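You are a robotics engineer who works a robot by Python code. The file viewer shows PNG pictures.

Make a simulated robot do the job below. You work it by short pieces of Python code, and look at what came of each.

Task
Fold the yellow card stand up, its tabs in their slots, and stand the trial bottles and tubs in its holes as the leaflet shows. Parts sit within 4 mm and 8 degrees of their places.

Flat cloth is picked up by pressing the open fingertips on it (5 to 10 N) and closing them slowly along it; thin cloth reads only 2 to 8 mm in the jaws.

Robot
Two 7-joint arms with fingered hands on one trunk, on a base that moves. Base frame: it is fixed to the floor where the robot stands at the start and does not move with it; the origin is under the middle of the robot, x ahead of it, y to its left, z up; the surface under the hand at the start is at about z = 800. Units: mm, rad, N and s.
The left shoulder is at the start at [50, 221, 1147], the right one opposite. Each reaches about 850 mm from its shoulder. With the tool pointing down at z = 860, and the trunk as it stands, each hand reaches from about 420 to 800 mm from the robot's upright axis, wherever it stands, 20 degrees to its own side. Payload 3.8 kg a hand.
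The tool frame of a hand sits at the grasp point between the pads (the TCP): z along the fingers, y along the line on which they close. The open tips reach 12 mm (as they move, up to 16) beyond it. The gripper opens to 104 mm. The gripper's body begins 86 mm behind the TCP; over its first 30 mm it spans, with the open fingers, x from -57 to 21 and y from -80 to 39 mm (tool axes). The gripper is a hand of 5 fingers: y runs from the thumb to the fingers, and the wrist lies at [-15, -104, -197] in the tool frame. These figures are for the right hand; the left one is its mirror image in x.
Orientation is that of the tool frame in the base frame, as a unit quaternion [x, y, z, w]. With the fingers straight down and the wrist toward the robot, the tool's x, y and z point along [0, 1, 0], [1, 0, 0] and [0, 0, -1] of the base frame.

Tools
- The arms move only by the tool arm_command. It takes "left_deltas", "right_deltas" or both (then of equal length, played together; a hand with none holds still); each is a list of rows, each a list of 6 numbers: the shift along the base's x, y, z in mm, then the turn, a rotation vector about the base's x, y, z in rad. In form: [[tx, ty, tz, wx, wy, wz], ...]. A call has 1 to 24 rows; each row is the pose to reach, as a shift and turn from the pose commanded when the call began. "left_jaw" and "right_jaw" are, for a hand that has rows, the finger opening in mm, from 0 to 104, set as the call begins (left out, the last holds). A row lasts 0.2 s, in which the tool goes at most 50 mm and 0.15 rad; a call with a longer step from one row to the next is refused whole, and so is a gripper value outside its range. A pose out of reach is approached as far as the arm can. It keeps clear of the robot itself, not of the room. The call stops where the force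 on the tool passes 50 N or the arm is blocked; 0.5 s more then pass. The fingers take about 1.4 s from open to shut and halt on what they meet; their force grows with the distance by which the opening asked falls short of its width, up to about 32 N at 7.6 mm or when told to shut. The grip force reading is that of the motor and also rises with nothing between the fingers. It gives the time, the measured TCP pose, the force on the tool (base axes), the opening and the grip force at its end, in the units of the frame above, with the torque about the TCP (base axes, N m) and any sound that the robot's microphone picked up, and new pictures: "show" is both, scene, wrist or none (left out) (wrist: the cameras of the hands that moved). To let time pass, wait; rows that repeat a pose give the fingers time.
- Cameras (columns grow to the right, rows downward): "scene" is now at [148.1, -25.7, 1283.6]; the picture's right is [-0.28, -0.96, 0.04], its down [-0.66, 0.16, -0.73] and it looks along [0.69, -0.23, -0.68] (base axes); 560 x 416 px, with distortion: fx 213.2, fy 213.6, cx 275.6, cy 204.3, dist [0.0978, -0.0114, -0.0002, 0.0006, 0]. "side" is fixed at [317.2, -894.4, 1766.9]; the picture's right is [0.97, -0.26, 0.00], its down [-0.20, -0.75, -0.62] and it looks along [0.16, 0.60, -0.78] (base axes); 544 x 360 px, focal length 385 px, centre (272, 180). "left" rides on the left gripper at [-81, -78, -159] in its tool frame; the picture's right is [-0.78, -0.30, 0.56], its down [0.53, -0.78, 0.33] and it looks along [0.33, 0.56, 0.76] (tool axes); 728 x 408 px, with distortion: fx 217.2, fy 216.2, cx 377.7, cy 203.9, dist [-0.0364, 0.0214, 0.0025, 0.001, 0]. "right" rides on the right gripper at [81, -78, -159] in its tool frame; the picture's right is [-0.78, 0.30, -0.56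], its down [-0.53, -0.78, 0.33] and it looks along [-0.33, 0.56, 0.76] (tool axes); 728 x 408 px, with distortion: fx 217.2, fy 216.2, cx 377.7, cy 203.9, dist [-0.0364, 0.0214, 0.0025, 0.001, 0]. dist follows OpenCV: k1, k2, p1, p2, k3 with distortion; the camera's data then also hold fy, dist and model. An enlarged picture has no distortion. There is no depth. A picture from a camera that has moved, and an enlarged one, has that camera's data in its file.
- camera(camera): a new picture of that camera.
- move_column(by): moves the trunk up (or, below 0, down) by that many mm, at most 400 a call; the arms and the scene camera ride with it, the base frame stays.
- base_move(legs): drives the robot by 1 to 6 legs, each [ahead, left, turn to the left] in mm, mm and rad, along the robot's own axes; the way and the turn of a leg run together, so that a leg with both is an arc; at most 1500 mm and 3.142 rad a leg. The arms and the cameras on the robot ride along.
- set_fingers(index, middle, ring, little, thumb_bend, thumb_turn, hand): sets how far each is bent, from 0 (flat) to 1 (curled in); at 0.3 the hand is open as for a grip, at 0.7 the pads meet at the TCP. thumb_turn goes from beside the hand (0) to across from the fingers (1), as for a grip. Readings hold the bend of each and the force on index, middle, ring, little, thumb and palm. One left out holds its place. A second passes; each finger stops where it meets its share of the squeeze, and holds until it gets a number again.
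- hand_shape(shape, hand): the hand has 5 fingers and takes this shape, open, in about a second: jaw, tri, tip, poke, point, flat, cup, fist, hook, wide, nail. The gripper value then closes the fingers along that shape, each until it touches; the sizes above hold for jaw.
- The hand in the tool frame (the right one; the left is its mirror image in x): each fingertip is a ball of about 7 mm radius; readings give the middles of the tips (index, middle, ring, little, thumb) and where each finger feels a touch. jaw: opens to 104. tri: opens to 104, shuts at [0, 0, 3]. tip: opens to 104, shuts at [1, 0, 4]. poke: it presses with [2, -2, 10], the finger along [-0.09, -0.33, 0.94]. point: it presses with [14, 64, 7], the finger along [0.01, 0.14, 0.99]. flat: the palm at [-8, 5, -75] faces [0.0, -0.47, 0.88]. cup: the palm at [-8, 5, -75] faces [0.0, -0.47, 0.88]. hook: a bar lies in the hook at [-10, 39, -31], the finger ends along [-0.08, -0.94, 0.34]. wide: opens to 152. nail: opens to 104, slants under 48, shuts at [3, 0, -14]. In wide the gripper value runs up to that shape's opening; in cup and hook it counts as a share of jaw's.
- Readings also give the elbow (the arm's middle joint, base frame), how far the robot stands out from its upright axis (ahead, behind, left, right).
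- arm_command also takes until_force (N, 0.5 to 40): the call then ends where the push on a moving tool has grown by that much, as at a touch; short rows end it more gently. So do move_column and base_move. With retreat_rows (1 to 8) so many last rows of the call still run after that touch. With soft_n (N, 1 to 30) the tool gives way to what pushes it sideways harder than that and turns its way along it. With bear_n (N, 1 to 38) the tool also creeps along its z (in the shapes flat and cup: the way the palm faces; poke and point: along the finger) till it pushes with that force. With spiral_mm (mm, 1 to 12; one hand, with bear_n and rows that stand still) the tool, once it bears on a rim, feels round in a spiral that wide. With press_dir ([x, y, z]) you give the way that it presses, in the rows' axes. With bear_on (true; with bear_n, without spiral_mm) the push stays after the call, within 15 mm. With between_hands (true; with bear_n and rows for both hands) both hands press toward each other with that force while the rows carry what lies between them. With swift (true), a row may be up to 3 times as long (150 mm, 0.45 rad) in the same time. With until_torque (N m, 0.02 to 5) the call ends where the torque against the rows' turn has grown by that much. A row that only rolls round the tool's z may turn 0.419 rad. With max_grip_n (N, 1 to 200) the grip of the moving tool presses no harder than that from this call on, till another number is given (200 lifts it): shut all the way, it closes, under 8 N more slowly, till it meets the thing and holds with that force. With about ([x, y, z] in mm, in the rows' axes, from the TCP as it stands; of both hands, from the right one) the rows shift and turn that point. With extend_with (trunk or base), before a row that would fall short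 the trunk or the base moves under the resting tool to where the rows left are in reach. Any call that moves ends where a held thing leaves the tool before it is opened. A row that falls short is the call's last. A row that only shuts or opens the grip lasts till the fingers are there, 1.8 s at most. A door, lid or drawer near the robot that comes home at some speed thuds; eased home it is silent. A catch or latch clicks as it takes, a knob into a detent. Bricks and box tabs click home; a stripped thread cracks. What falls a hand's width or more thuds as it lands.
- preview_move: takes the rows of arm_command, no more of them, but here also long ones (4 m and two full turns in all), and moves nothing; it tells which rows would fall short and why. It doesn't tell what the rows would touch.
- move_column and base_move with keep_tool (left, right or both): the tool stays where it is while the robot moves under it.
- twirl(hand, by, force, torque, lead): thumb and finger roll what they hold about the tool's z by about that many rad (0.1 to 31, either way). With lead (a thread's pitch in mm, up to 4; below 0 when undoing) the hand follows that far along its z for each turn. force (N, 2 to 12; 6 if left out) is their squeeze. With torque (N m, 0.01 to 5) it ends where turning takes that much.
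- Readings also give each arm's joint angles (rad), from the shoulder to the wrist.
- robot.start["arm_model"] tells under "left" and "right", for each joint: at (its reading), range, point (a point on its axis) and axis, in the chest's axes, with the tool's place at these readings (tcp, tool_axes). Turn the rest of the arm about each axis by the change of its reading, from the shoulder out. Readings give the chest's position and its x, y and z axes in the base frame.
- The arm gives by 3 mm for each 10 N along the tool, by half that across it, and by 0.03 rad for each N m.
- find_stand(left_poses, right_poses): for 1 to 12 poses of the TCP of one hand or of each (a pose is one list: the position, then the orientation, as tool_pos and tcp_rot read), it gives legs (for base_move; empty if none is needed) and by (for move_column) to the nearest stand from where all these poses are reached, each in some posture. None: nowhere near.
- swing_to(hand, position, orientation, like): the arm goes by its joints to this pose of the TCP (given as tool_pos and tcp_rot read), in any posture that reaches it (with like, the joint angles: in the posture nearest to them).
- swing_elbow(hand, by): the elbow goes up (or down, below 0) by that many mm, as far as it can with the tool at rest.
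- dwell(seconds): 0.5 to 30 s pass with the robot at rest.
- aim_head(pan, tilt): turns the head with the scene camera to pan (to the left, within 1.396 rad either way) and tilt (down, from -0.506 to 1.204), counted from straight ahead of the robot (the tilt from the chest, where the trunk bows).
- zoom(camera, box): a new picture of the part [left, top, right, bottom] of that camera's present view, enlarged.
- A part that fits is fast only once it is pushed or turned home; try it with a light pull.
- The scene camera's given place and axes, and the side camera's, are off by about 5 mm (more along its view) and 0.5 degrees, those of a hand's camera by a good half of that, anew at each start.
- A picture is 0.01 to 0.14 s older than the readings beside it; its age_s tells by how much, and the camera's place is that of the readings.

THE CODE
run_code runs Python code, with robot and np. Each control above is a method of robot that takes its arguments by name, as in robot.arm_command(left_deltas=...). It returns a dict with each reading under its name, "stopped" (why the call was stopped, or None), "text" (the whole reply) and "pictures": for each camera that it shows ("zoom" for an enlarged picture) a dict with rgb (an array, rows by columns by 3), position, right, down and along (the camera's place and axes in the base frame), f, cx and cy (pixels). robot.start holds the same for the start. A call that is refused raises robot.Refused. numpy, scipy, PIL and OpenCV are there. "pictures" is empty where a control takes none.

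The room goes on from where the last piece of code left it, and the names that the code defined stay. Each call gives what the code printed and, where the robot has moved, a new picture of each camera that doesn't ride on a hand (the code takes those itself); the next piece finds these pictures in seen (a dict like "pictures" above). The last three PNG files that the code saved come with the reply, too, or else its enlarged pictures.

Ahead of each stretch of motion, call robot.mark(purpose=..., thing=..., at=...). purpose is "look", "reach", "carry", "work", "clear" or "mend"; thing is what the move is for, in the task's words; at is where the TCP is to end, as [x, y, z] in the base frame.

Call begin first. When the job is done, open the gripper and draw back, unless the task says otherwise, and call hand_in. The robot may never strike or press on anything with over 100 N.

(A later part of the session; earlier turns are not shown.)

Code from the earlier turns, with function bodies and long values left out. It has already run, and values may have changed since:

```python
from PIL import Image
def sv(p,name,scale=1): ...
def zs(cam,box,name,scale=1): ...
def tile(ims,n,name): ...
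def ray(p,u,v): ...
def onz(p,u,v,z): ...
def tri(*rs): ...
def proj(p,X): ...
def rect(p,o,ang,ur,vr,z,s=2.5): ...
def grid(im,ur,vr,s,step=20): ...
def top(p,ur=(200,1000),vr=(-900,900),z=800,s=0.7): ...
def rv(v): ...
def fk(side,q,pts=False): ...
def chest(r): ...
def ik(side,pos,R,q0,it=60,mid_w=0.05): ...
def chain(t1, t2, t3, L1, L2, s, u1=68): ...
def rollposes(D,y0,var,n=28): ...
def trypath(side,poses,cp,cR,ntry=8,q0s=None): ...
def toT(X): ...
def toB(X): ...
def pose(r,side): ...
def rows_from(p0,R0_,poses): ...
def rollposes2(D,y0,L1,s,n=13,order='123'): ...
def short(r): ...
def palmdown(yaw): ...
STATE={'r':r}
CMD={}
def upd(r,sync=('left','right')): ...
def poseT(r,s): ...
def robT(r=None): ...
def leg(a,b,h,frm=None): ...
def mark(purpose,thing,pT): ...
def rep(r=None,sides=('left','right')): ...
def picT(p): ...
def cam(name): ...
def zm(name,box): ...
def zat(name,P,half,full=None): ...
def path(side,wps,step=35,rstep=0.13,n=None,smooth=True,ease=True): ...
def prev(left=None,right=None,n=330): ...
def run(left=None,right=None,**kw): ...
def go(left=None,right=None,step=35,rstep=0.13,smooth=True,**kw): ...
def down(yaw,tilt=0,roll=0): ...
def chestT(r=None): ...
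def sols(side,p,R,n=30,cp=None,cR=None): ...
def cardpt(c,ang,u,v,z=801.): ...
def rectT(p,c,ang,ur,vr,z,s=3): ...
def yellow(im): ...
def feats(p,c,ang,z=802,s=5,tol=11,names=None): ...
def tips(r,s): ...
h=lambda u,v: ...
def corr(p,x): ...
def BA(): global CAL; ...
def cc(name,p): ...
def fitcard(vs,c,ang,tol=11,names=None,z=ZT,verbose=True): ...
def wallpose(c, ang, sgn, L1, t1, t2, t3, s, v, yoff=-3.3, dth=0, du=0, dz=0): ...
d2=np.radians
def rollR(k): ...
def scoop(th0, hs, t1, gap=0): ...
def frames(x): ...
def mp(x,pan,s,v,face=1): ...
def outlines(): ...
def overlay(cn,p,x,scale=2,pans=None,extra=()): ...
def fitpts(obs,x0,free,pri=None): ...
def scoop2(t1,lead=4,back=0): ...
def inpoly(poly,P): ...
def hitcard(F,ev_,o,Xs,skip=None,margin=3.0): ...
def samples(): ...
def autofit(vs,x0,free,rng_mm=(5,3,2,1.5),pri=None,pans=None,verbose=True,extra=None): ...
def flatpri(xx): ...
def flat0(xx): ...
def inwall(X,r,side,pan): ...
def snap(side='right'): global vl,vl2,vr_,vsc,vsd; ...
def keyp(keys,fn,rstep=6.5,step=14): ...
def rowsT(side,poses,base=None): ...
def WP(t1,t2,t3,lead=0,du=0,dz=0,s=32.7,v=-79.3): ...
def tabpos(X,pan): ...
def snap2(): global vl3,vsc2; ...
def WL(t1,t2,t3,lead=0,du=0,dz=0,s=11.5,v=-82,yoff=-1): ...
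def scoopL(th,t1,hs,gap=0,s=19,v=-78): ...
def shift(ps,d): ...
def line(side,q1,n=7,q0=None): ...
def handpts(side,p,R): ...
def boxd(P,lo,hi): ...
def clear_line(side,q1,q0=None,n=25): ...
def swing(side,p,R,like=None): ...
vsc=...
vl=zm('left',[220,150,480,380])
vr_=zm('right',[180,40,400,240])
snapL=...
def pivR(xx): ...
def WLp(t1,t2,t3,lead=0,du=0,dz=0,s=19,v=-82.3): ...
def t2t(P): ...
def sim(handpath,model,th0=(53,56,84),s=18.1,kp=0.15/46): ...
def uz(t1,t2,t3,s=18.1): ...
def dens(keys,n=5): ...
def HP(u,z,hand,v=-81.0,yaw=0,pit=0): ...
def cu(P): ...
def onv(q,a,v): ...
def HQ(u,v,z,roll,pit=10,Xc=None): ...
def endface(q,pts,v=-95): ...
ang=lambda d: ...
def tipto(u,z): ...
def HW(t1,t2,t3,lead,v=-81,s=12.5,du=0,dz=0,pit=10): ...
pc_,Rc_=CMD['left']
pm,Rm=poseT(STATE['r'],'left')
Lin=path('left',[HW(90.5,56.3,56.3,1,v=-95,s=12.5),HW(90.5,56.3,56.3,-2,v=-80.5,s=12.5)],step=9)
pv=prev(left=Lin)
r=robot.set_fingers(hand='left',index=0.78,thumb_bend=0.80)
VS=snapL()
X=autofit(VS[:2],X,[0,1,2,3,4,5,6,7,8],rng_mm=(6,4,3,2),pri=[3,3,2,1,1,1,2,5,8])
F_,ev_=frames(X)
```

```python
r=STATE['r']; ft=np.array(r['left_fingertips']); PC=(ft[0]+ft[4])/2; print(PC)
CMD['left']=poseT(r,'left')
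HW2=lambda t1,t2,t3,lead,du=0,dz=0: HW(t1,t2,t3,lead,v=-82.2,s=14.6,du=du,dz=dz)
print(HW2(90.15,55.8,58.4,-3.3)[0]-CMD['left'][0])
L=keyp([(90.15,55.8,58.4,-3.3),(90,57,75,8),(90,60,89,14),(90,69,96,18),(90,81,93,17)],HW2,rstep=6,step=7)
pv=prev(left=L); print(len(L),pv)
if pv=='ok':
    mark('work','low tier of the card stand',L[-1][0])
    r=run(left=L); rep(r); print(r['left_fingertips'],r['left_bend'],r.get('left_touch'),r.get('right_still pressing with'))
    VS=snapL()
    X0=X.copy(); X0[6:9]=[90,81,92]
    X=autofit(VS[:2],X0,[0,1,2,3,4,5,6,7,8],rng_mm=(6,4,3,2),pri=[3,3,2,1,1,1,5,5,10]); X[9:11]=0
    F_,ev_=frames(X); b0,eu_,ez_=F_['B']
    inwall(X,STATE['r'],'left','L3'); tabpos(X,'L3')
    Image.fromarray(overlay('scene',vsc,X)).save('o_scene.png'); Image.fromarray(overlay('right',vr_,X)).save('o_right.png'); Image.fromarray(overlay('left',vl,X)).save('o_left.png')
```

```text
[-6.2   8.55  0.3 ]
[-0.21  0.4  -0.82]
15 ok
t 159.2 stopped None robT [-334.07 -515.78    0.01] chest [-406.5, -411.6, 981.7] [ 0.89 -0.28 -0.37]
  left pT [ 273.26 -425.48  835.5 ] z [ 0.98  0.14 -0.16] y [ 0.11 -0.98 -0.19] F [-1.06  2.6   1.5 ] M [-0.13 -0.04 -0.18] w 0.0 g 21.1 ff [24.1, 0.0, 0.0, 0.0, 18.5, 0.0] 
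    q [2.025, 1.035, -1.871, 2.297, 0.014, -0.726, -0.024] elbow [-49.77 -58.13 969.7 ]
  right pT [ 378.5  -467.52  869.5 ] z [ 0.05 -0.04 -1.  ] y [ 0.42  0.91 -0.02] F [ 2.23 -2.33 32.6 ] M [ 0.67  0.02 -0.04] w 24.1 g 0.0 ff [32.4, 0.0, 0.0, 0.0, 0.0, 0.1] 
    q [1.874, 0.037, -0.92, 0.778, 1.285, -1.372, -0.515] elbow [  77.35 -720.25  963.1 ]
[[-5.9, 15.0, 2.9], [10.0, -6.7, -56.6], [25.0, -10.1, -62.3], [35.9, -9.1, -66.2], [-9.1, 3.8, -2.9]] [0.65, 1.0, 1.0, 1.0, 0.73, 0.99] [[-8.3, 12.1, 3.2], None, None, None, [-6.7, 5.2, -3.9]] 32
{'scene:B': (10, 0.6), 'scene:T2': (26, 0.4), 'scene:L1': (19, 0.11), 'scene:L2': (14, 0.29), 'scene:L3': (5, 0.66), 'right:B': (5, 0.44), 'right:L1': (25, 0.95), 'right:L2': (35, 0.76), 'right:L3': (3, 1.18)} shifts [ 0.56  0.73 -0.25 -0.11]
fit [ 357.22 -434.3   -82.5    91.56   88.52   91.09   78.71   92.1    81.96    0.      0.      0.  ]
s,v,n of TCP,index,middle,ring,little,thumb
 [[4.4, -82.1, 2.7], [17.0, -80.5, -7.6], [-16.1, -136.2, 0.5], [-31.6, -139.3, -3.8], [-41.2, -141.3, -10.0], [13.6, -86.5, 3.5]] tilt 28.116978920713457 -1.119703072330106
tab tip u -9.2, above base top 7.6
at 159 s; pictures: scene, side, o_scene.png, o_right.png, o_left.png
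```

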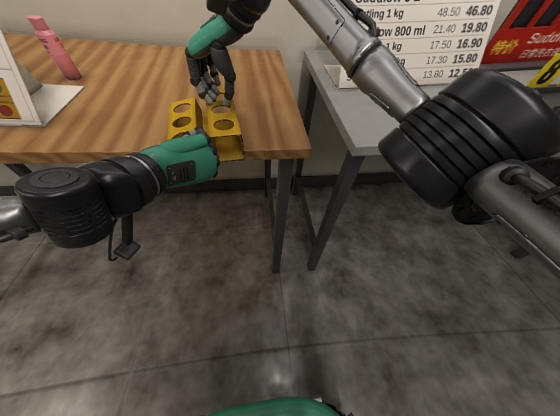

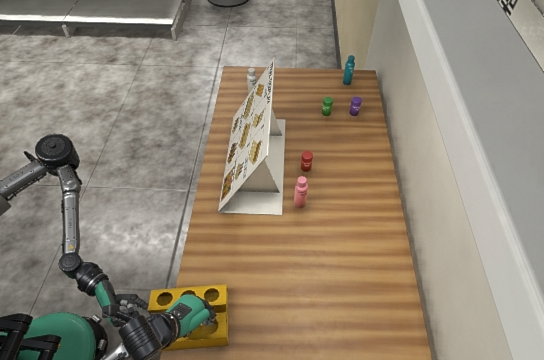

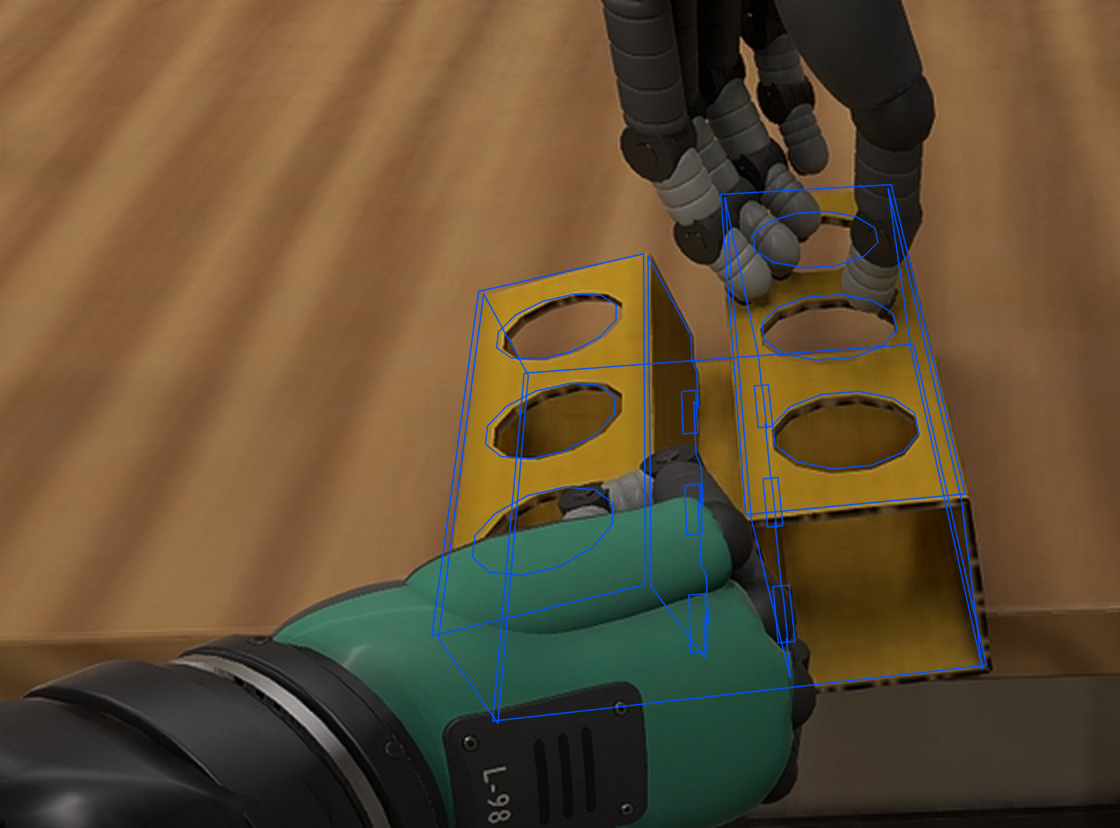

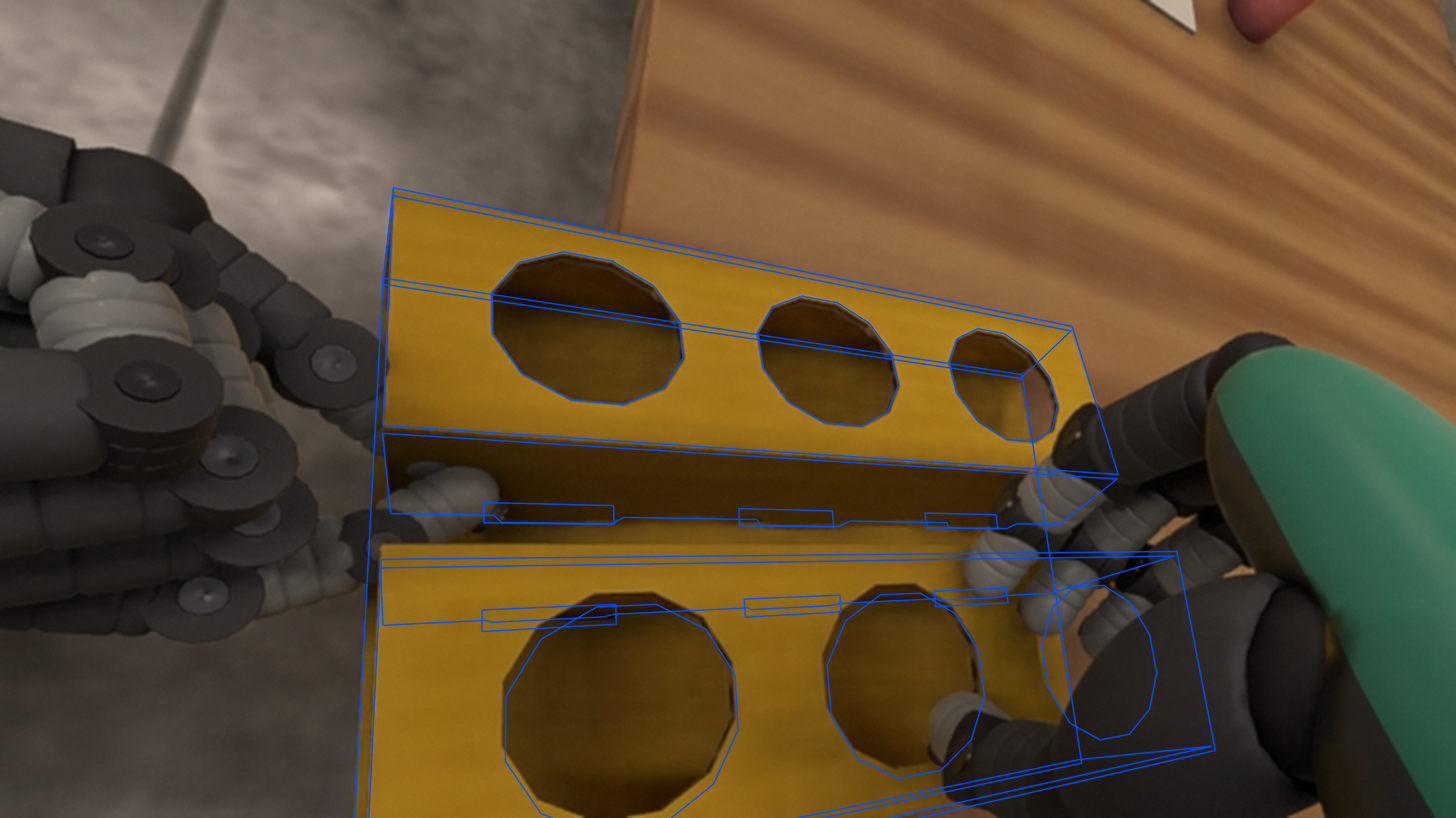

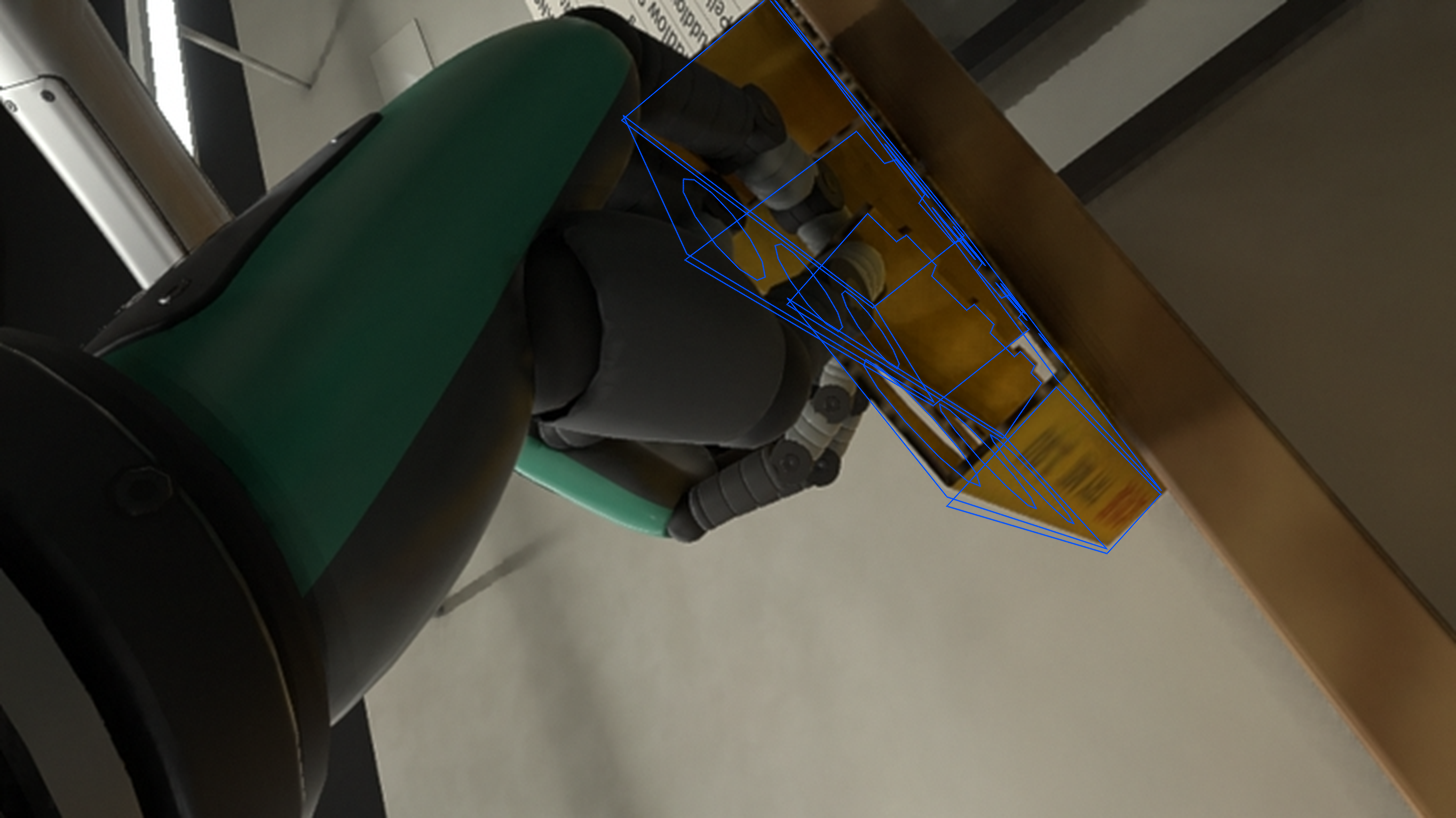

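```python
r=STATE['r']; ft=np.array(r['left_fingertips']); PC=(ft[0]+ft[4])/2
pL,RL=poseT(r,'left'); print(PC,cu(pL+RL@PC),pL-CMD['left'][0])
def relmove(du,dz,droll,dv=0,base=None):
    p,R=base or CMD['left']; c=p+R@PC+du*eu_+dz*ez_+dv*ev_; R2=rv(ev_*d2(droll))@R
    return c-R2@PC,R2
print('check roll sign',relmove(0,0,9)[1][:,1])
L=[relmove(-0.6,-2.7,3),relmove(-1.1,-5.3,6),relmove(-1.2,-8,8),relmove(-1.2,-10.7,9)]
pv=prev(left=L); print(pv)
if pv=='ok' and L[-1][1][2,1]<-0.3:
    mark('work','low tier tabs into their slots',L[-1][0])
    r=run(left=L,until_force=6); rep(r); print(r['left_fingertips'],r['left_bend'],r.get('left_touch'),r.get('right_still pressing with'))
    VS=snapL()
    X0=X.copy(); X0[6:9]=[79,100,80]
    X=autofit(VS[:2],X0,[0,1,2,3,4,5,6,7,8],rng_mm=(6,4,3,2),pri=[3,3,2,1,1,1,5,5,10]); X[9:11]=0
    F_,ev_=frames(X); b0,eu_,ez_=F_['B']
    inwall(X,STATE['r'],'left','L3'); tabpos(X,'L3')
    z1=zat('right',b0-12*eu_-25*ev_+5*ez_,62); z2=zat('scene',b0-12*eu_+20*ev_+10*ez_,30); z3=zat('left',b0-30*eu_-95*ev_+10*ez_,80)
```

```text
[-7.5  9.4  0. ] [-11.89 -83.51  24.36] [-1.44 -1.02  1.45]
check roll sign [ 0.1  -0.93 -0.34]
ok
  off left [-1.14 -2.08  4.05] 0.013415638393487429
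t 160.5 stopped None robT [-334.07 -515.78    0.01] chest [-406.9, -411.5, 981.8] [ 0.89 -0.28 -0.37]
  left pT [ 273.59 -426.85  828.5 ] z [ 0.97  0.16 -0.16] y [ 0.1  -0.94 -0.33] F [-0.18  1.2   6.2 ] M [-0.15 -0.1  -0.11] w 0.0 g 18.4 ff [17.7, 0.0, 0.0, 0.1, 18.6, 0.1] 
    q [2.096, 0.976, -1.923, 2.285, 0.154, -0.791, -0.188] elbow [-38.91 -67.95 982.4 ]
  right pT [ 378.05 -467.45  869.9 ] z [ 0.05 -0.04 -1.  ] y [ 0.42  0.91 -0.02] F [ 2.1  -2.58 31.1 ] M [ 0.65 -0.01 -0.03] w 23.2 g 0.0 ff [31.9, 0.0, 0.0, 0.0, 0.1, 0.0] 
    q [1.873, 0.037, -0.92, 0.778, 1.285, -1.372, -0.515] elbow [  79.08 -721.68  959.  ]
[[-5.2, 16.4, 3.6], [10.0, -6.7, -56.6], [25.0, -10.1, -62.3], [35.9, -9.1, -66.2], [-9.1, 3.8, -2.9]] [0.65, 1.0, 1.0, 1.0, 0.73, 0.99] [[-7.8, 12.2, 4.0], None, None, None, [-5.7, 6.2, -4.5]] 32
{'scene:B': (8, 0.75), 'scene:T2': (28, 0.55), 'scene:L1': (21, 0.17), 'scene:L2': (15, 0.68), 'scene:L3': (3, 0.34), 'right:B': (3, 0.71), 'right:T2': (1, 0.69), 'right:L1': (25, 0.9), 'right:L2': (34, 0.65), 'right:L3': (1, 0.81)} shifts [ 0.4   0.4  -0.12 -0.14]
fit [ 357.12 -434.51  -82.52   91.78   89.19   91.09   78.2   101.04   75.      0.      0.      0.  ]
s,v,n of TCP,index,middle,ring,little,thumb
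 [[3.4, -81.8, 1.5], [17.6, -79.4, -8.6], [-16.5, -135.9, -3.1], [-31.3, -139.1, -9.4], [-40.1, -141.2, -16.7], [12.5, -86.2, 3.4]] tilt 35.227706930046935 -1.0641466760904763
tab tip u -9.5, above base top -0.9
at 160 s; pictures: scene, side, 749_zoom.png, 751_zoom.png, 753_zoom.png
```

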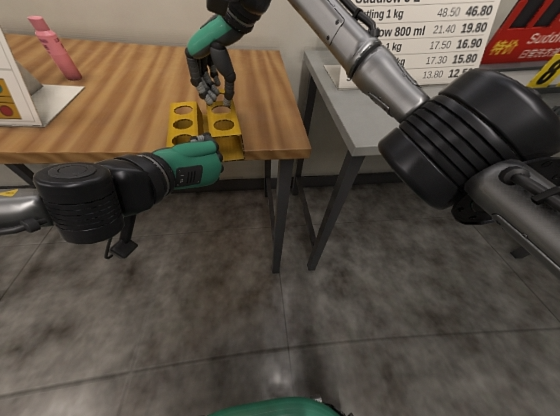

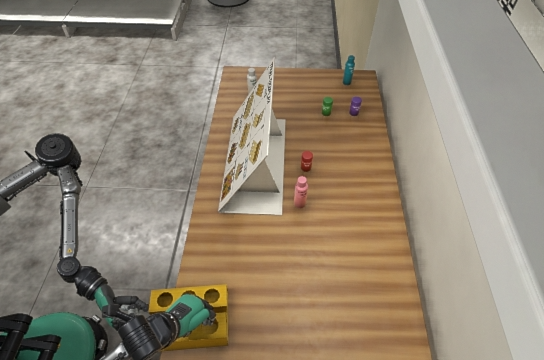

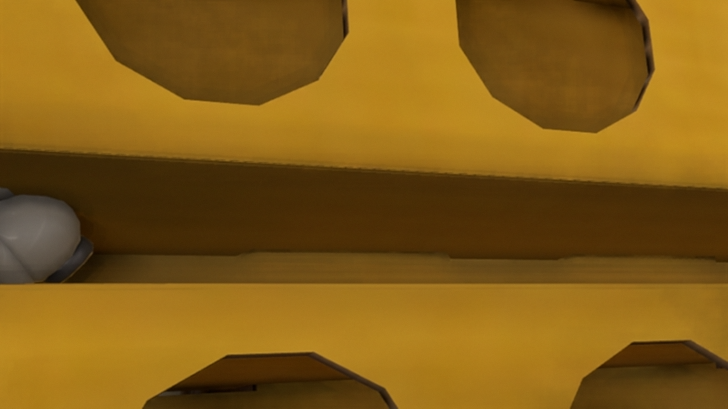

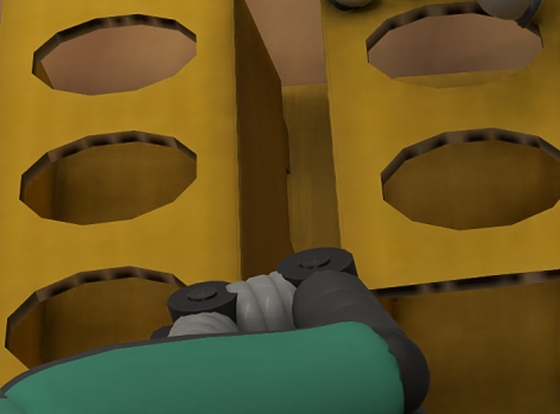

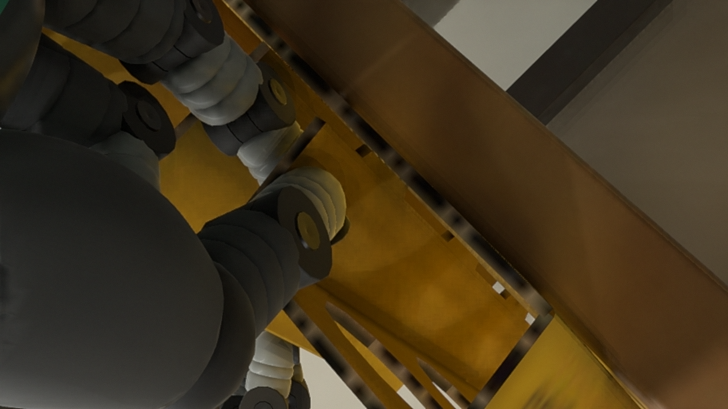

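```python
L=[relmove(-0.8*k,0,0.6*k) for k in (1,2,3,4)]; L+=[L[-1]]*3
pv=prev(left=L); print(pv)
if pv=='ok':
    mark('work','low tier tabs into their slots',L[-1][0]-3*ez_)
    r=run(left=L,bear_n=3.5,press_dir=[0,0,-1]); rep(r); print(r['left_fingertips'],r['left_bend'],r.get('left_touch'),r.get('right_still pressing with'),toT(r['left_mean force']))
    VS=snapL()
    X=autofit(VS[:2],X,[0,1,2,3,4,5,6,7,8],rng_mm=(4,3,2),pri=[3,3,2,1,1,1,5,5,10]); X[9:11]=0
    F_,ev_=frames(X); b0,eu_,ez_=F_['B']
    inwall(X,STATE['r'],'left','L3'); tabpos(X,'L3')
    z1=zat('right',b0-12*eu_-25*ev_+5*ez_,62); z2=zat('scene',b0-12*eu_+20*ev_+10*ez_,30); z3=zat('left',b0-30*eu_-95*ev_+10*ez_,80)
```

```text
ok
  off left [-1.12 -3.46  4.69] 0.013794002622929834
t 162.0 stopped None robT [-334.07 -515.78    0.01] chest [-407.4, -412.6, 982.6] [ 0.89 -0.28 -0.37]
  left pT [ 273.26 -425.48  829.4 ] z [ 0.97  0.17 -0.15] y [ 0.11 -0.92 -0.37] F [ 3.11 -2.77  3.9 ] M [-0.26 -0.13 -0.08] w 0.0 g 19.3 ff [19.5, 0.1, 0.1, 0.0, 19.0, 0.0] 
    q [2.124, 0.965, -1.936, 2.286, 0.204, -0.812, -0.237] elbow [-34.53 -69.78 990.4 ]
  right pT [ 379.15 -468.88  872.1 ] z [ 0.05 -0.04 -1.  ] y [ 0.42  0.91 -0.02] F [ 1.54 -1.81 33.7 ] M [ 0.65 -0.01 -0.02] w 22.1 g 0.1 ff [33.3, 0.1, 0.1, 0.0, 0.0, 0.0] 
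    q [1.874, 0.037, -0.918, 0.778, 1.286, -1.372, -0.515] elbow [  79.08 -721.68  959.  ]
[[-5.8, 17.6, 3.0], [10.0, -6.7, -56.6], [25.0, -10.1, -62.3], [35.9, -9.1, -66.2], [-9.1, 4.5, -3.9]] [0.64, 1.0, 1.0, 1.0, 0.74, 0.99] [[-8.1, 13.5, 3.1], None, None, None, [-4.4, 4.3, -6.5]] 32 [ 2.54 -3.06  3.22]
{'scene:B': (7, 0.4), 'scene:T2': (25, 0.35), 'scene:L1': (21, 0.44), 'scene:L2': (27, 1.23), 'scene:L3': (3, 0.19), 'right:B': (7, 0.31), 'right:L1': (17, 0.92), 'right:L2': (32, 0.49), 'right:L3': (1, 0.19)} shifts [ 0.29  0.63  0.19 -0.52]
fit [ 358.05 -433.81  -82.44   91.     89.13   91.09   80.48   99.45   75.56    0.      0.      0.  ]
s,v,n of TCP,index,middle,ring,little,thumb
 [[1.6, -83.0, 3.2], [17.1, -81.2, -7.4], [-18.2, -137.1, -2.0], [-32.9, -140.3, -8.5], [-41.5, -142.4, -16.0], [11.0, -88.3, 4.6]] tilt 36.39388736351 -0.969322130990199
tab tip u -9.0, above base top -1.5
at 162 s; pictures: scene, side, 762_zoom.png, 764_zoom.png, 766_zoom.png
```

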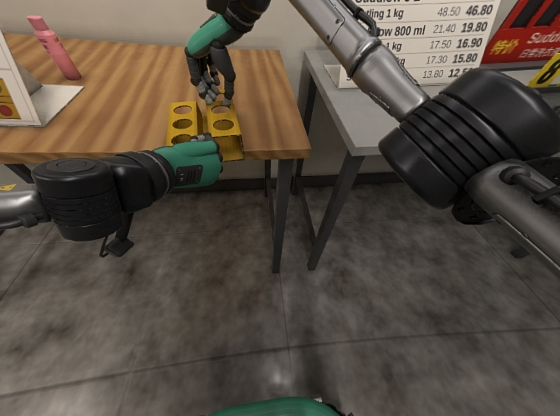

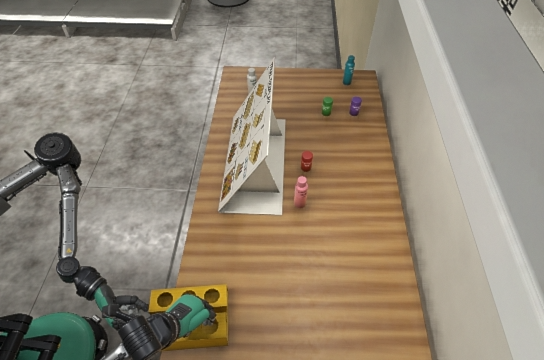

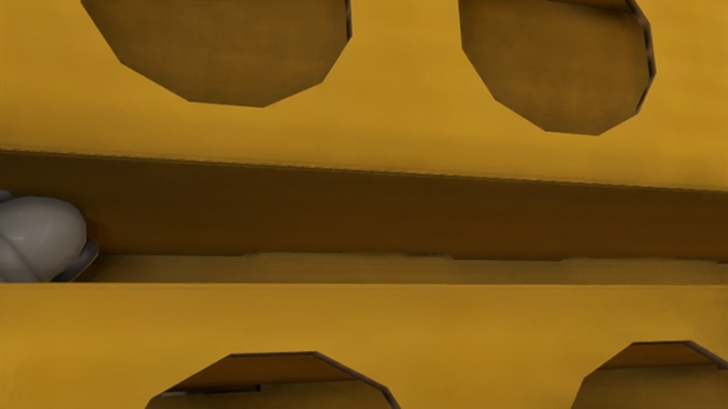

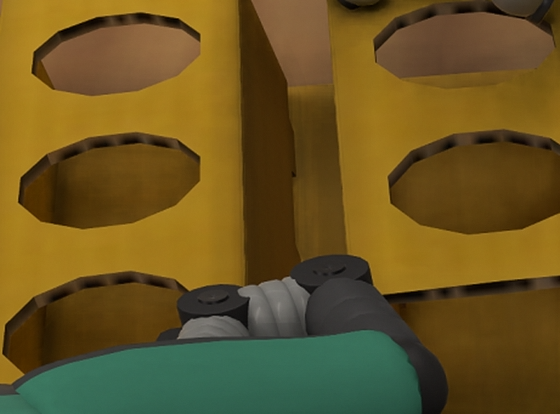

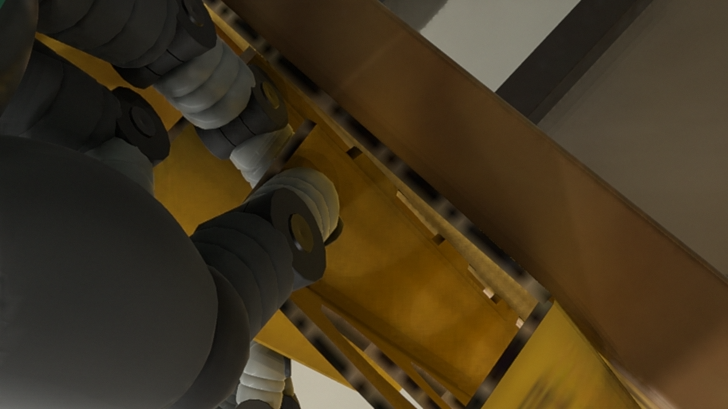

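```python
print([cu(P).round(1) for P in tips(STATE['r'],'left')[[0,4]]])
pL,RL=poseT(STATE['r'],'left'); print('knuckle',cu(pL+RL@np.array([-8,27,-11])))
L=[relmove(0,1.7,0,dv=0.8),relmove(0,3.2,0,dv=1.5)]
mark('work','low tier tabs into their slots',L[-1][0])
r=run(left=L); rep(r); print(r['left_fingertips'],r['left_bend'],r.get('left_touch'),r.get('right_still pressing with'))
VS=snapL()
X=autofit(VS[:2],X,[0,1,2,3,4,5,6,7,8],rng_mm=(4,3,2),pri=[3,3,2,1,1,1,5,5,10]); X[9:11]=0
F_,ev_=frames(X); b0,eu_,ez_=F_['B']
inwall(X,STATE['r'],'left','L3'); tabpos(X,'L3')
z1=zat('right',b0-12*eu_-25*ev_+5*ez_,62); z2=zat('scene',b0-12*eu_+20*ev_+10*ez_,30); z3=zat('left',b0-30*eu_-95*ev_+10*ez_,80)
```

```text
[array([ -5.4, -81.2,  15. ]), array([-18.4, -88.3,  17.9])]
knuckle [  3.16 -95.56  11.62]
t 162.7 stopped None robT [-334.19 -515.71    0.01] chest [-407.3, -412.1, 982.5] [ 0.89 -0.28 -0.37]
  left pT [ 274.11 -425.21  829.6 ] z [ 0.97  0.17 -0.16] y [ 0.1  -0.92 -0.37] F [-2.78 -3.43 -0.1 ] M [-0.21 -0.14 -0.08] w 0.0 g 20.7 ff [18.2, 0.0, 0.1, 0.0, 23.0, 0.0] 
    q [2.128, 0.965, -1.934, 2.285, 0.218, -0.808, -0.243] elbow [-35.74 -67.66 987.5 ]
  right pT [ 377.96 -467.48  869.5 ] z [ 0.05 -0.04 -1.  ] y [ 0.42  0.91 -0.02] F [ 1.73 -0.8  31.  ] M [ 0.61 -0.02  0.  ] w 25.0 g 0.0 ff [29.9, 0.5, 0.1, 0.0, 0.0, 0.0] 
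    q [1.873, 0.037, -0.92, 0.778, 1.285, -1.372, -0.515] elbow [  78.64 -721.93  961.  ]
[[-5.8, 17.6, 3.0], [10.0, -6.7, -56.6], [25.0, -10.1, -62.3], [35.9, -9.1, -66.2], [-9.8, 6.2, -3.4]] [0.63, 1.0, 1.0, 1.0, 0.75, 0.98] [[-8.0, 14.1, 3.2], None, None, None, [-5.1, 3.1, -7.3]] 32
{'scene:B': (11, 0.56), 'scene:T2': (28, 0.54), 'scene:L1': (21, 0.98), 'scene:L2': (36, 0.9), 'scene:L3': (3, 0.16), 'right:B': (7, 0.11), 'right:T2': (1, 0.92), 'right:L1': (22, 0.97), 'right:L2': (35, 0.59), 'right:L3': (1, 0.15)} shifts [ 0.04  0.39  0.58 -0.07]
fit [ 357.29 -434.19  -82.54   91.19   89.43   91.09   80.48   99.01   76.99    0.      0.      0.  ]
s,v,n of TCP,index,middle,ring,little,thumb
 [[1.8, -81.3, 3.5], [17.1, -79.6, -7.3], [-18.3, -135.4, -1.4], [-33.1, -138.4, -7.8], [-41.8, -140.5, -15.2], [12.8, -86.4, 3.8]] tilt 35.46737842190125 -1.0110148408923691
tab tip u -9.5, above base top -1.2
at 163 s; pictures: scene, side, 774_zoom.png, 776_zoom.png, 778_zoom.png
```

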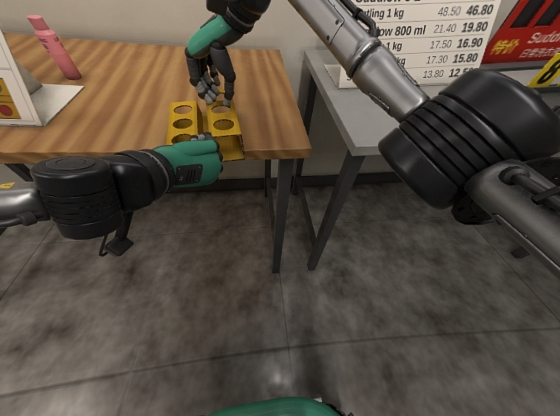

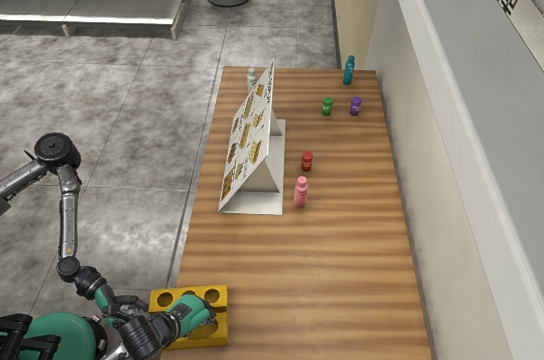

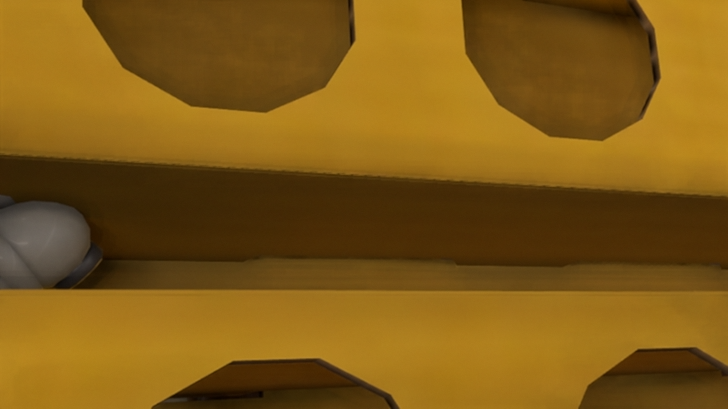

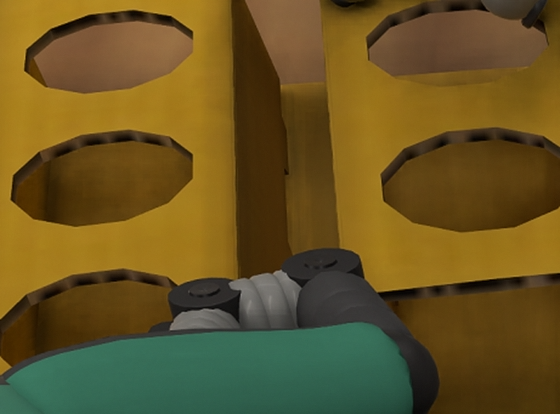

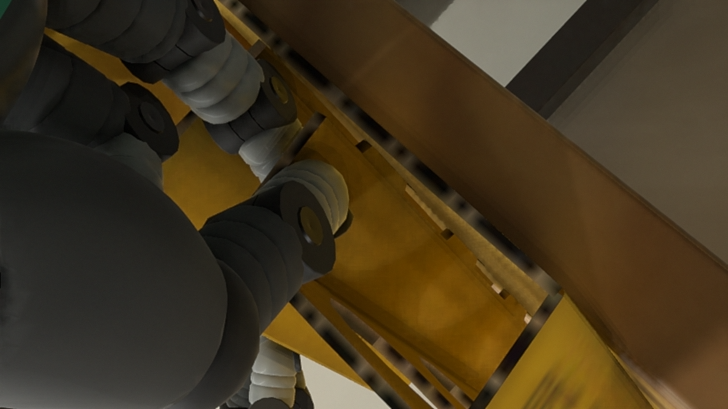

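```python
L=[relmove(0,1.2,0),relmove(0,2.4,0),relmove(0,3.5,0)]; L+=[L[-1]]
mark('work','low tier tabs into their slots',L[-1][0])
r=run(left=L); rep(r); print(r['left_fingertips'],r['left_bend'],r.get('left_touch'),r.get('right_still pressing with'),toT(r['left_mean force']))
VS=snapL()
X=autofit(VS[:2],X,[0,1,2,3,4,5,6,7,8],rng_mm=(4,3,2),pri=[3,3,2,1,1,1,5,5,10]); X[9:11]=0
F_,ev_=frames(X); b0,eu_,ez_=F_['B']
inwall(X,STATE['r'],'left','L3'); tabpos(X,'L3')
z1=zat('right',b0-12*eu_-25*ev_+5*ez_,62); z2=zat('scene',b0-12*eu_+20*ev_+10*ez_,30); z3=zat('left',b0-30*eu_-95*ev_+10*ez_,80)
```

```text
t 163.9 stopped None robT [-334.07 -515.78    0.01] chest [-407.0, -412.1, 982.6] [ 0.89 -0.28 -0.37]
  left pT [ 273.89 -425.17  833.  ] z [ 0.97  0.17 -0.16] y [ 0.1  -0.92 -0.38] F [-2.67 -1.81 -0.1 ] M [-0.15 -0.14 -0.11] w 0.0 g 20.2 ff [17.3, 0.0, 0.0, 0.1, 23.8, 0.0] 
    q [2.135, 0.965, -1.932, 2.286, 0.232, -0.81, -0.25] elbow [-38.37 -68.62 990.4 ]
  right pT [ 379.45 -467.53  869.3 ] z [ 0.05 -0.04 -1.  ] y [ 0.42  0.91 -0.02] F [ 1.96 -0.52 32.9 ] M [ 0.64 -0.01 -0.06] w 23.0 g 0.0 ff [32.8, 0.0, 0.1, 0.1, 0.1, 0.1] 
    q [1.874, 0.037, -0.92, 0.778, 1.285, -1.372, -0.513] elbow [  75.23 -721.15  962.7 ]
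Traceback (most recent call last):
  File "code127", line 3, in <module>
    r=run(left=L); rep(r); print(r['left_fingertips'],r['left_bend'],r.get('left_touch'),r.get('right_still pressing with'),toT(r['left_mean force']))
                                                                                                                                ~^^^^^^^^^^^^^^^^^^^
KeyError: 'left_mean force'
at 164 s; pictures: scene, side
```

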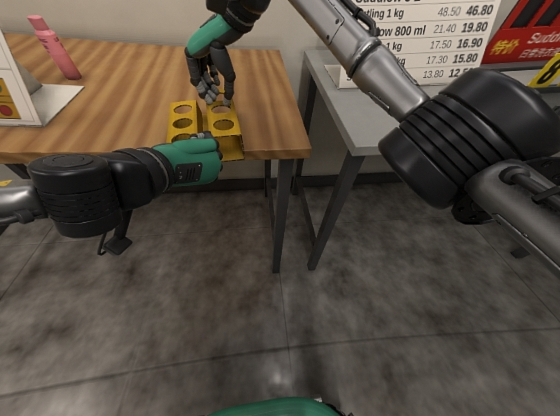

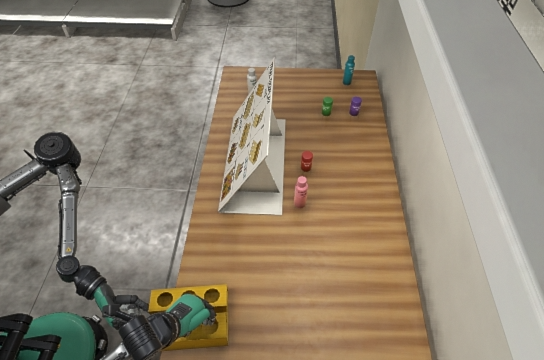

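```python
r=STATE['r']; print(r['left_fingertips'],r['left_bend'],r.get('left_touch'))
def lookL():
    global VS,X,F_,ev_,b0,eu_,ez_,z1,z2,z3
    VS=snapL()
    X=autofit(VS[:2],X,[0,1,2,3,4,5,6,7,8],rng_mm=(4,3,2),pri=[3,3,2,1,1,1,5,5,10]); X[9:11]=0
    F_,ev_=frames(X); b0,eu_,ez_=F_['B']
    inwall(X,STATE['r'],'left','L3'); tabpos(X,'L3')
    z1=zat('right',b0-12*eu_-25*ev_+5*ez_,62); z2=zat('scene',b0-12*eu_+20*ev_+10*ez_,30); z3=zat('left',b0-30*eu_-95*ev_+10*ez_,80)
lookL()
Image.fromarray(overlay('right',z1,X)).save('o_right.png'); Image.fromarray(overlay('scene',z2,X)).save('o_scene.png'); sv(z3,'c.png',2)
```

```text
[[-5.8, 17.6, 3.0], [10.0, -6.7, -56.6], [25.0, -10.1, -62.3], [35.9, -9.1, -66.2], [-9.9, 6.3, -3.6]] [0.63, 1.0, 1.0, 1.0, 0.75, 0.98] [[-8.8, 14.4, 3.1], None, None, None, [-6.0, 3.1, -7.7]]
{'scene:B': (4, 0.22), 'scene:T2': (25, 0.35), 'scene:L1': (20, 0.43), 'scene:L2': (20, 0.67), 'scene:L3': (3, 0.16), 'right:B': (6, 0.23), 'right:T2': (1, 0.98), 'right:L1': (3, 0.37), 'right:L2': (33, 0.17), 'right:L3': (1, 0.6)} shifts [ 0.38  0.52  0.39 -0.39]
fit [ 358.17 -433.71  -82.63   91.02   89.15   91.09   79.85   97.79   77.94    0.      0.      0.  ]
s,v,n of TCP,index,middle,ring,little,thumb
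 [[0.4, -82.5, 2.3], [15.9, -80.8, -8.2], [-19.7, -136.5, -3.1], [-34.4, -139.5, -9.7], [-43.0, -141.5, -17.3], [11.4, -87.8, 2.8]] tilt 36.51399434592653 -0.9744272273277007
tab tip u -9.4, above base top 0.7
at 164 s; pictures: o_right.png, o_scene.png, c.png
```

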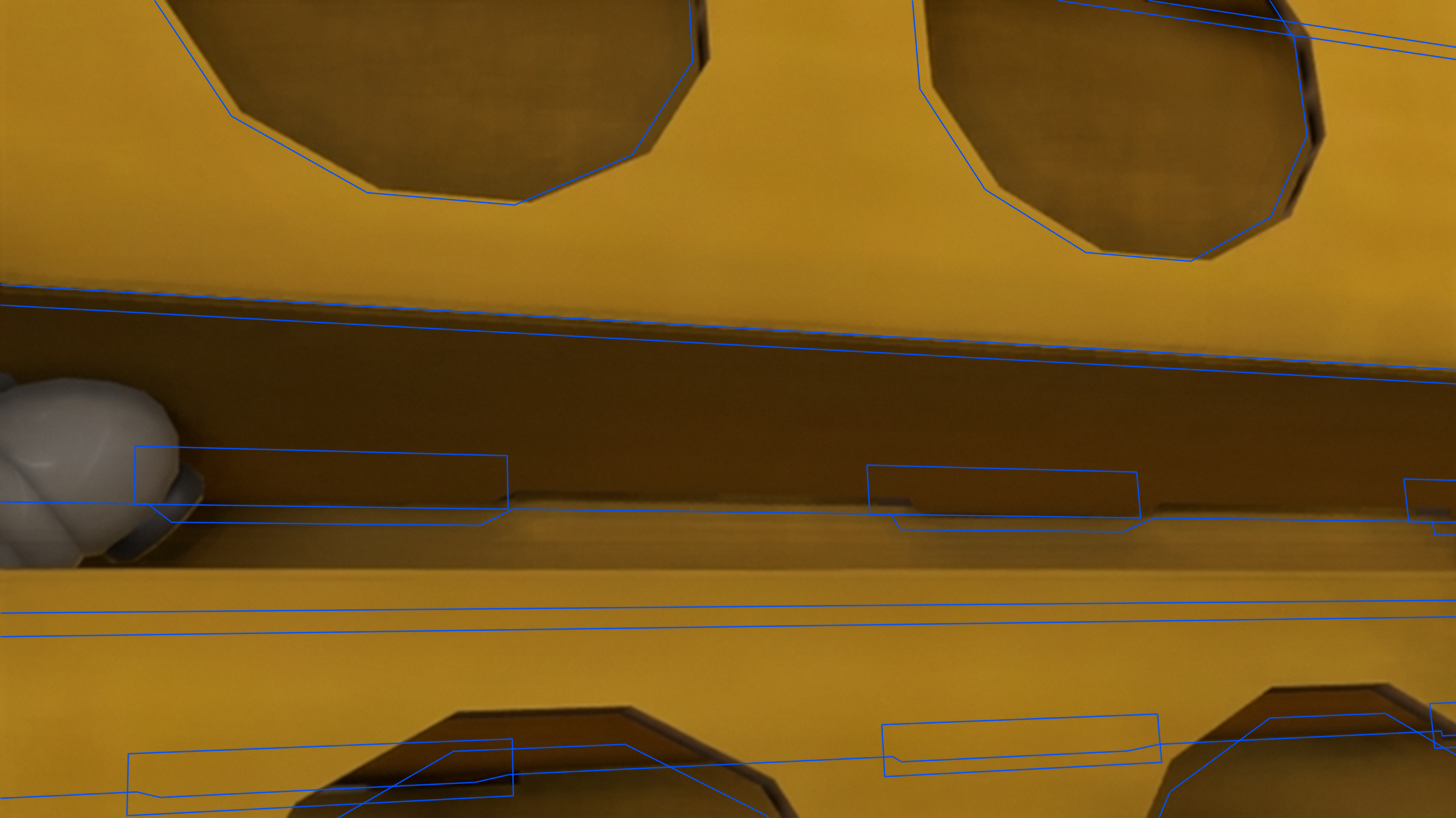

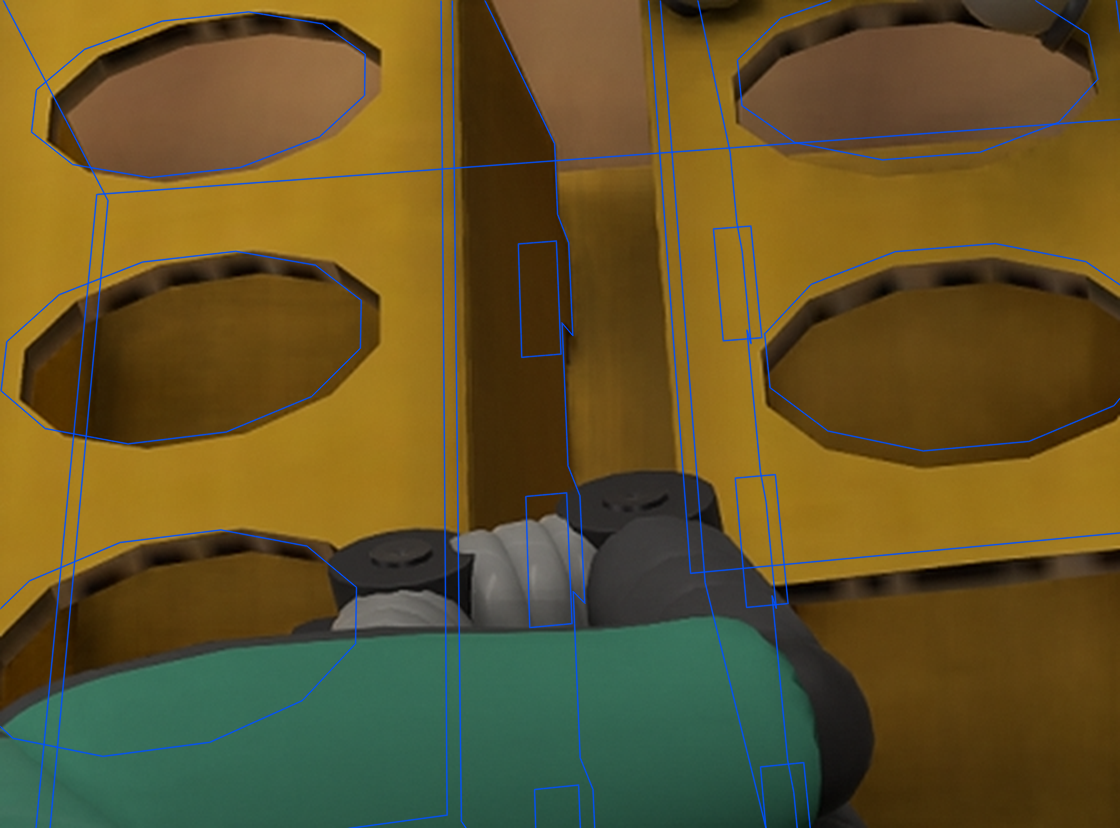

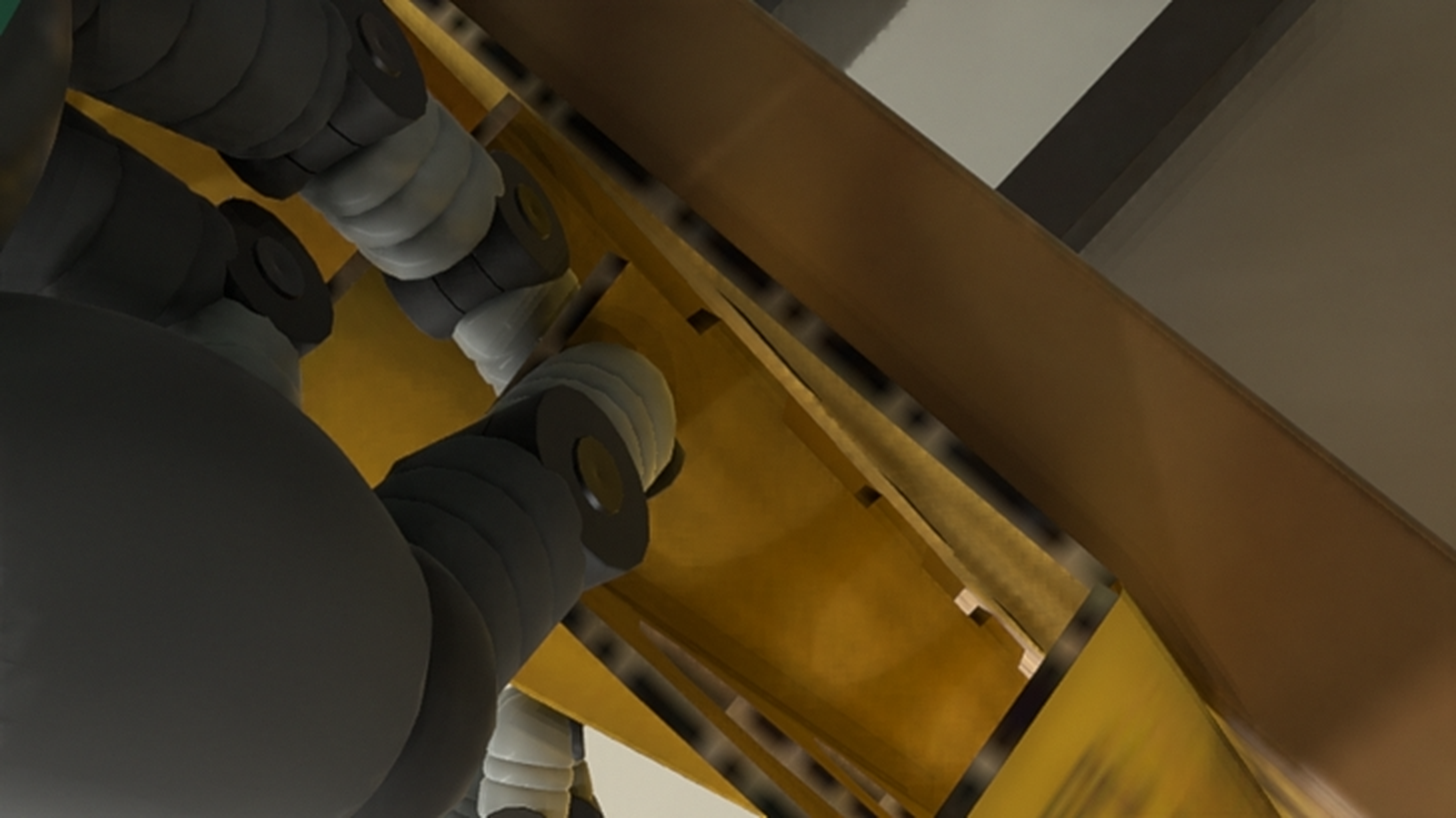

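```python
L=[relmove(-1.7,0,1),relmove(-3.2,0,2),relmove(-3.2,-2,2),relmove(-3.0,-5,2),relmove(-2.6,-8,2),relmove(-2.2,-11,2)]
pv=prev(left=L); print(pv)
if pv=='ok':
    mark('work','low tier tabs into their slots',L[-2][0])
    r=run(left=L,until_force=8); rep(r); print(r['left_fingertips'],r['left_bend'],r.get('left_touch'),r.get('right_still pressing with'))
    lookL()
```

```text
ok
t 165.4 stopped None robT [-334.07 -515.78    0.01] chest [-407.8, -412.2, 982.8] [ 0.89 -0.28 -0.37]
  left pT [ 273.33 -424.09  827.1 ] z [ 0.97  0.18 -0.15] y [ 0.11 -0.91 -0.4 ] F [-0.59 -2.4   8.6 ] M [-0.17 -0.08 -0.08] w 0.0 g 18.3 ff [19.6, 0.0, 0.1, 0.1, 16.8, 0.0] 
    q [2.126, 0.958, -1.941, 2.283, 0.22, -0.822, -0.271] elbow [-35.33 -71.83 985.8 ]
  right pT [ 379.12 -468.16  869.3 ] z [ 0.05 -0.04 -1.  ] y [ 0.42  0.91 -0.02] F [ 2.54 -2.64 31.7 ] M [ 0.65 -0.02 -0.05] w 23.4 g 0.0 ff [31.7, 0.1, 0.1, 0.0, 0.0, 0.0] 
    q [1.873, 0.037, -0.92, 0.778, 1.285, -1.37, -0.515] elbow [  77.9  -719.65  959.8 ]
   heard click, click, click
[[-5.8, 17.6, 3.0], [10.0, -6.7, -56.6], [25.0, -10.1, -62.3], [35.9, -9.1, -66.2], [-8.7, 6.1, -2.6]] [0.63, 1.0, 1.0, 1.0, 0.75, 0.99] [[-7.9, 13.9, 3.5], None, None, None, [-6.8, 9.4, -3.7]] 32
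{'scene:B': (8, 0.43), 'scene:T2': (25, 0.38), 'scene:L1': (21, 1.02), 'scene:L2': (35, 0.65), 'scene:L3': (3, 0.15), 'right:B': (6, 0.58), 'right:T2': (2, 0.67), 'right:L1': (26, 0.73), 'right:L2': (34, 0.7)} shifts [0.01 0.71 0.01 0.06]
fit [ 357.31 -433.95  -82.61   91.14   89.04   91.09   80.85  100.65   79.13    0.      0.      0.  ]
s,v,n of TCP,index,middle,ring,little,thumb
 [[2.5, -82.0, 4.4], [17.3, -80.2, -6.9], [-17.2, -136.3, 0.3], [-32.3, -139.5, -5.4], [-41.3, -141.7, -12.4], [12.6, -86.0, 3.9]] tilt 33.22328932207342 -0.6919713579421084
tab tip u -11.5, above base top -3.6
at 165 s; pictures: scene, side, 799_zoom.png, 801_zoom.png, 803_zoom.png
```

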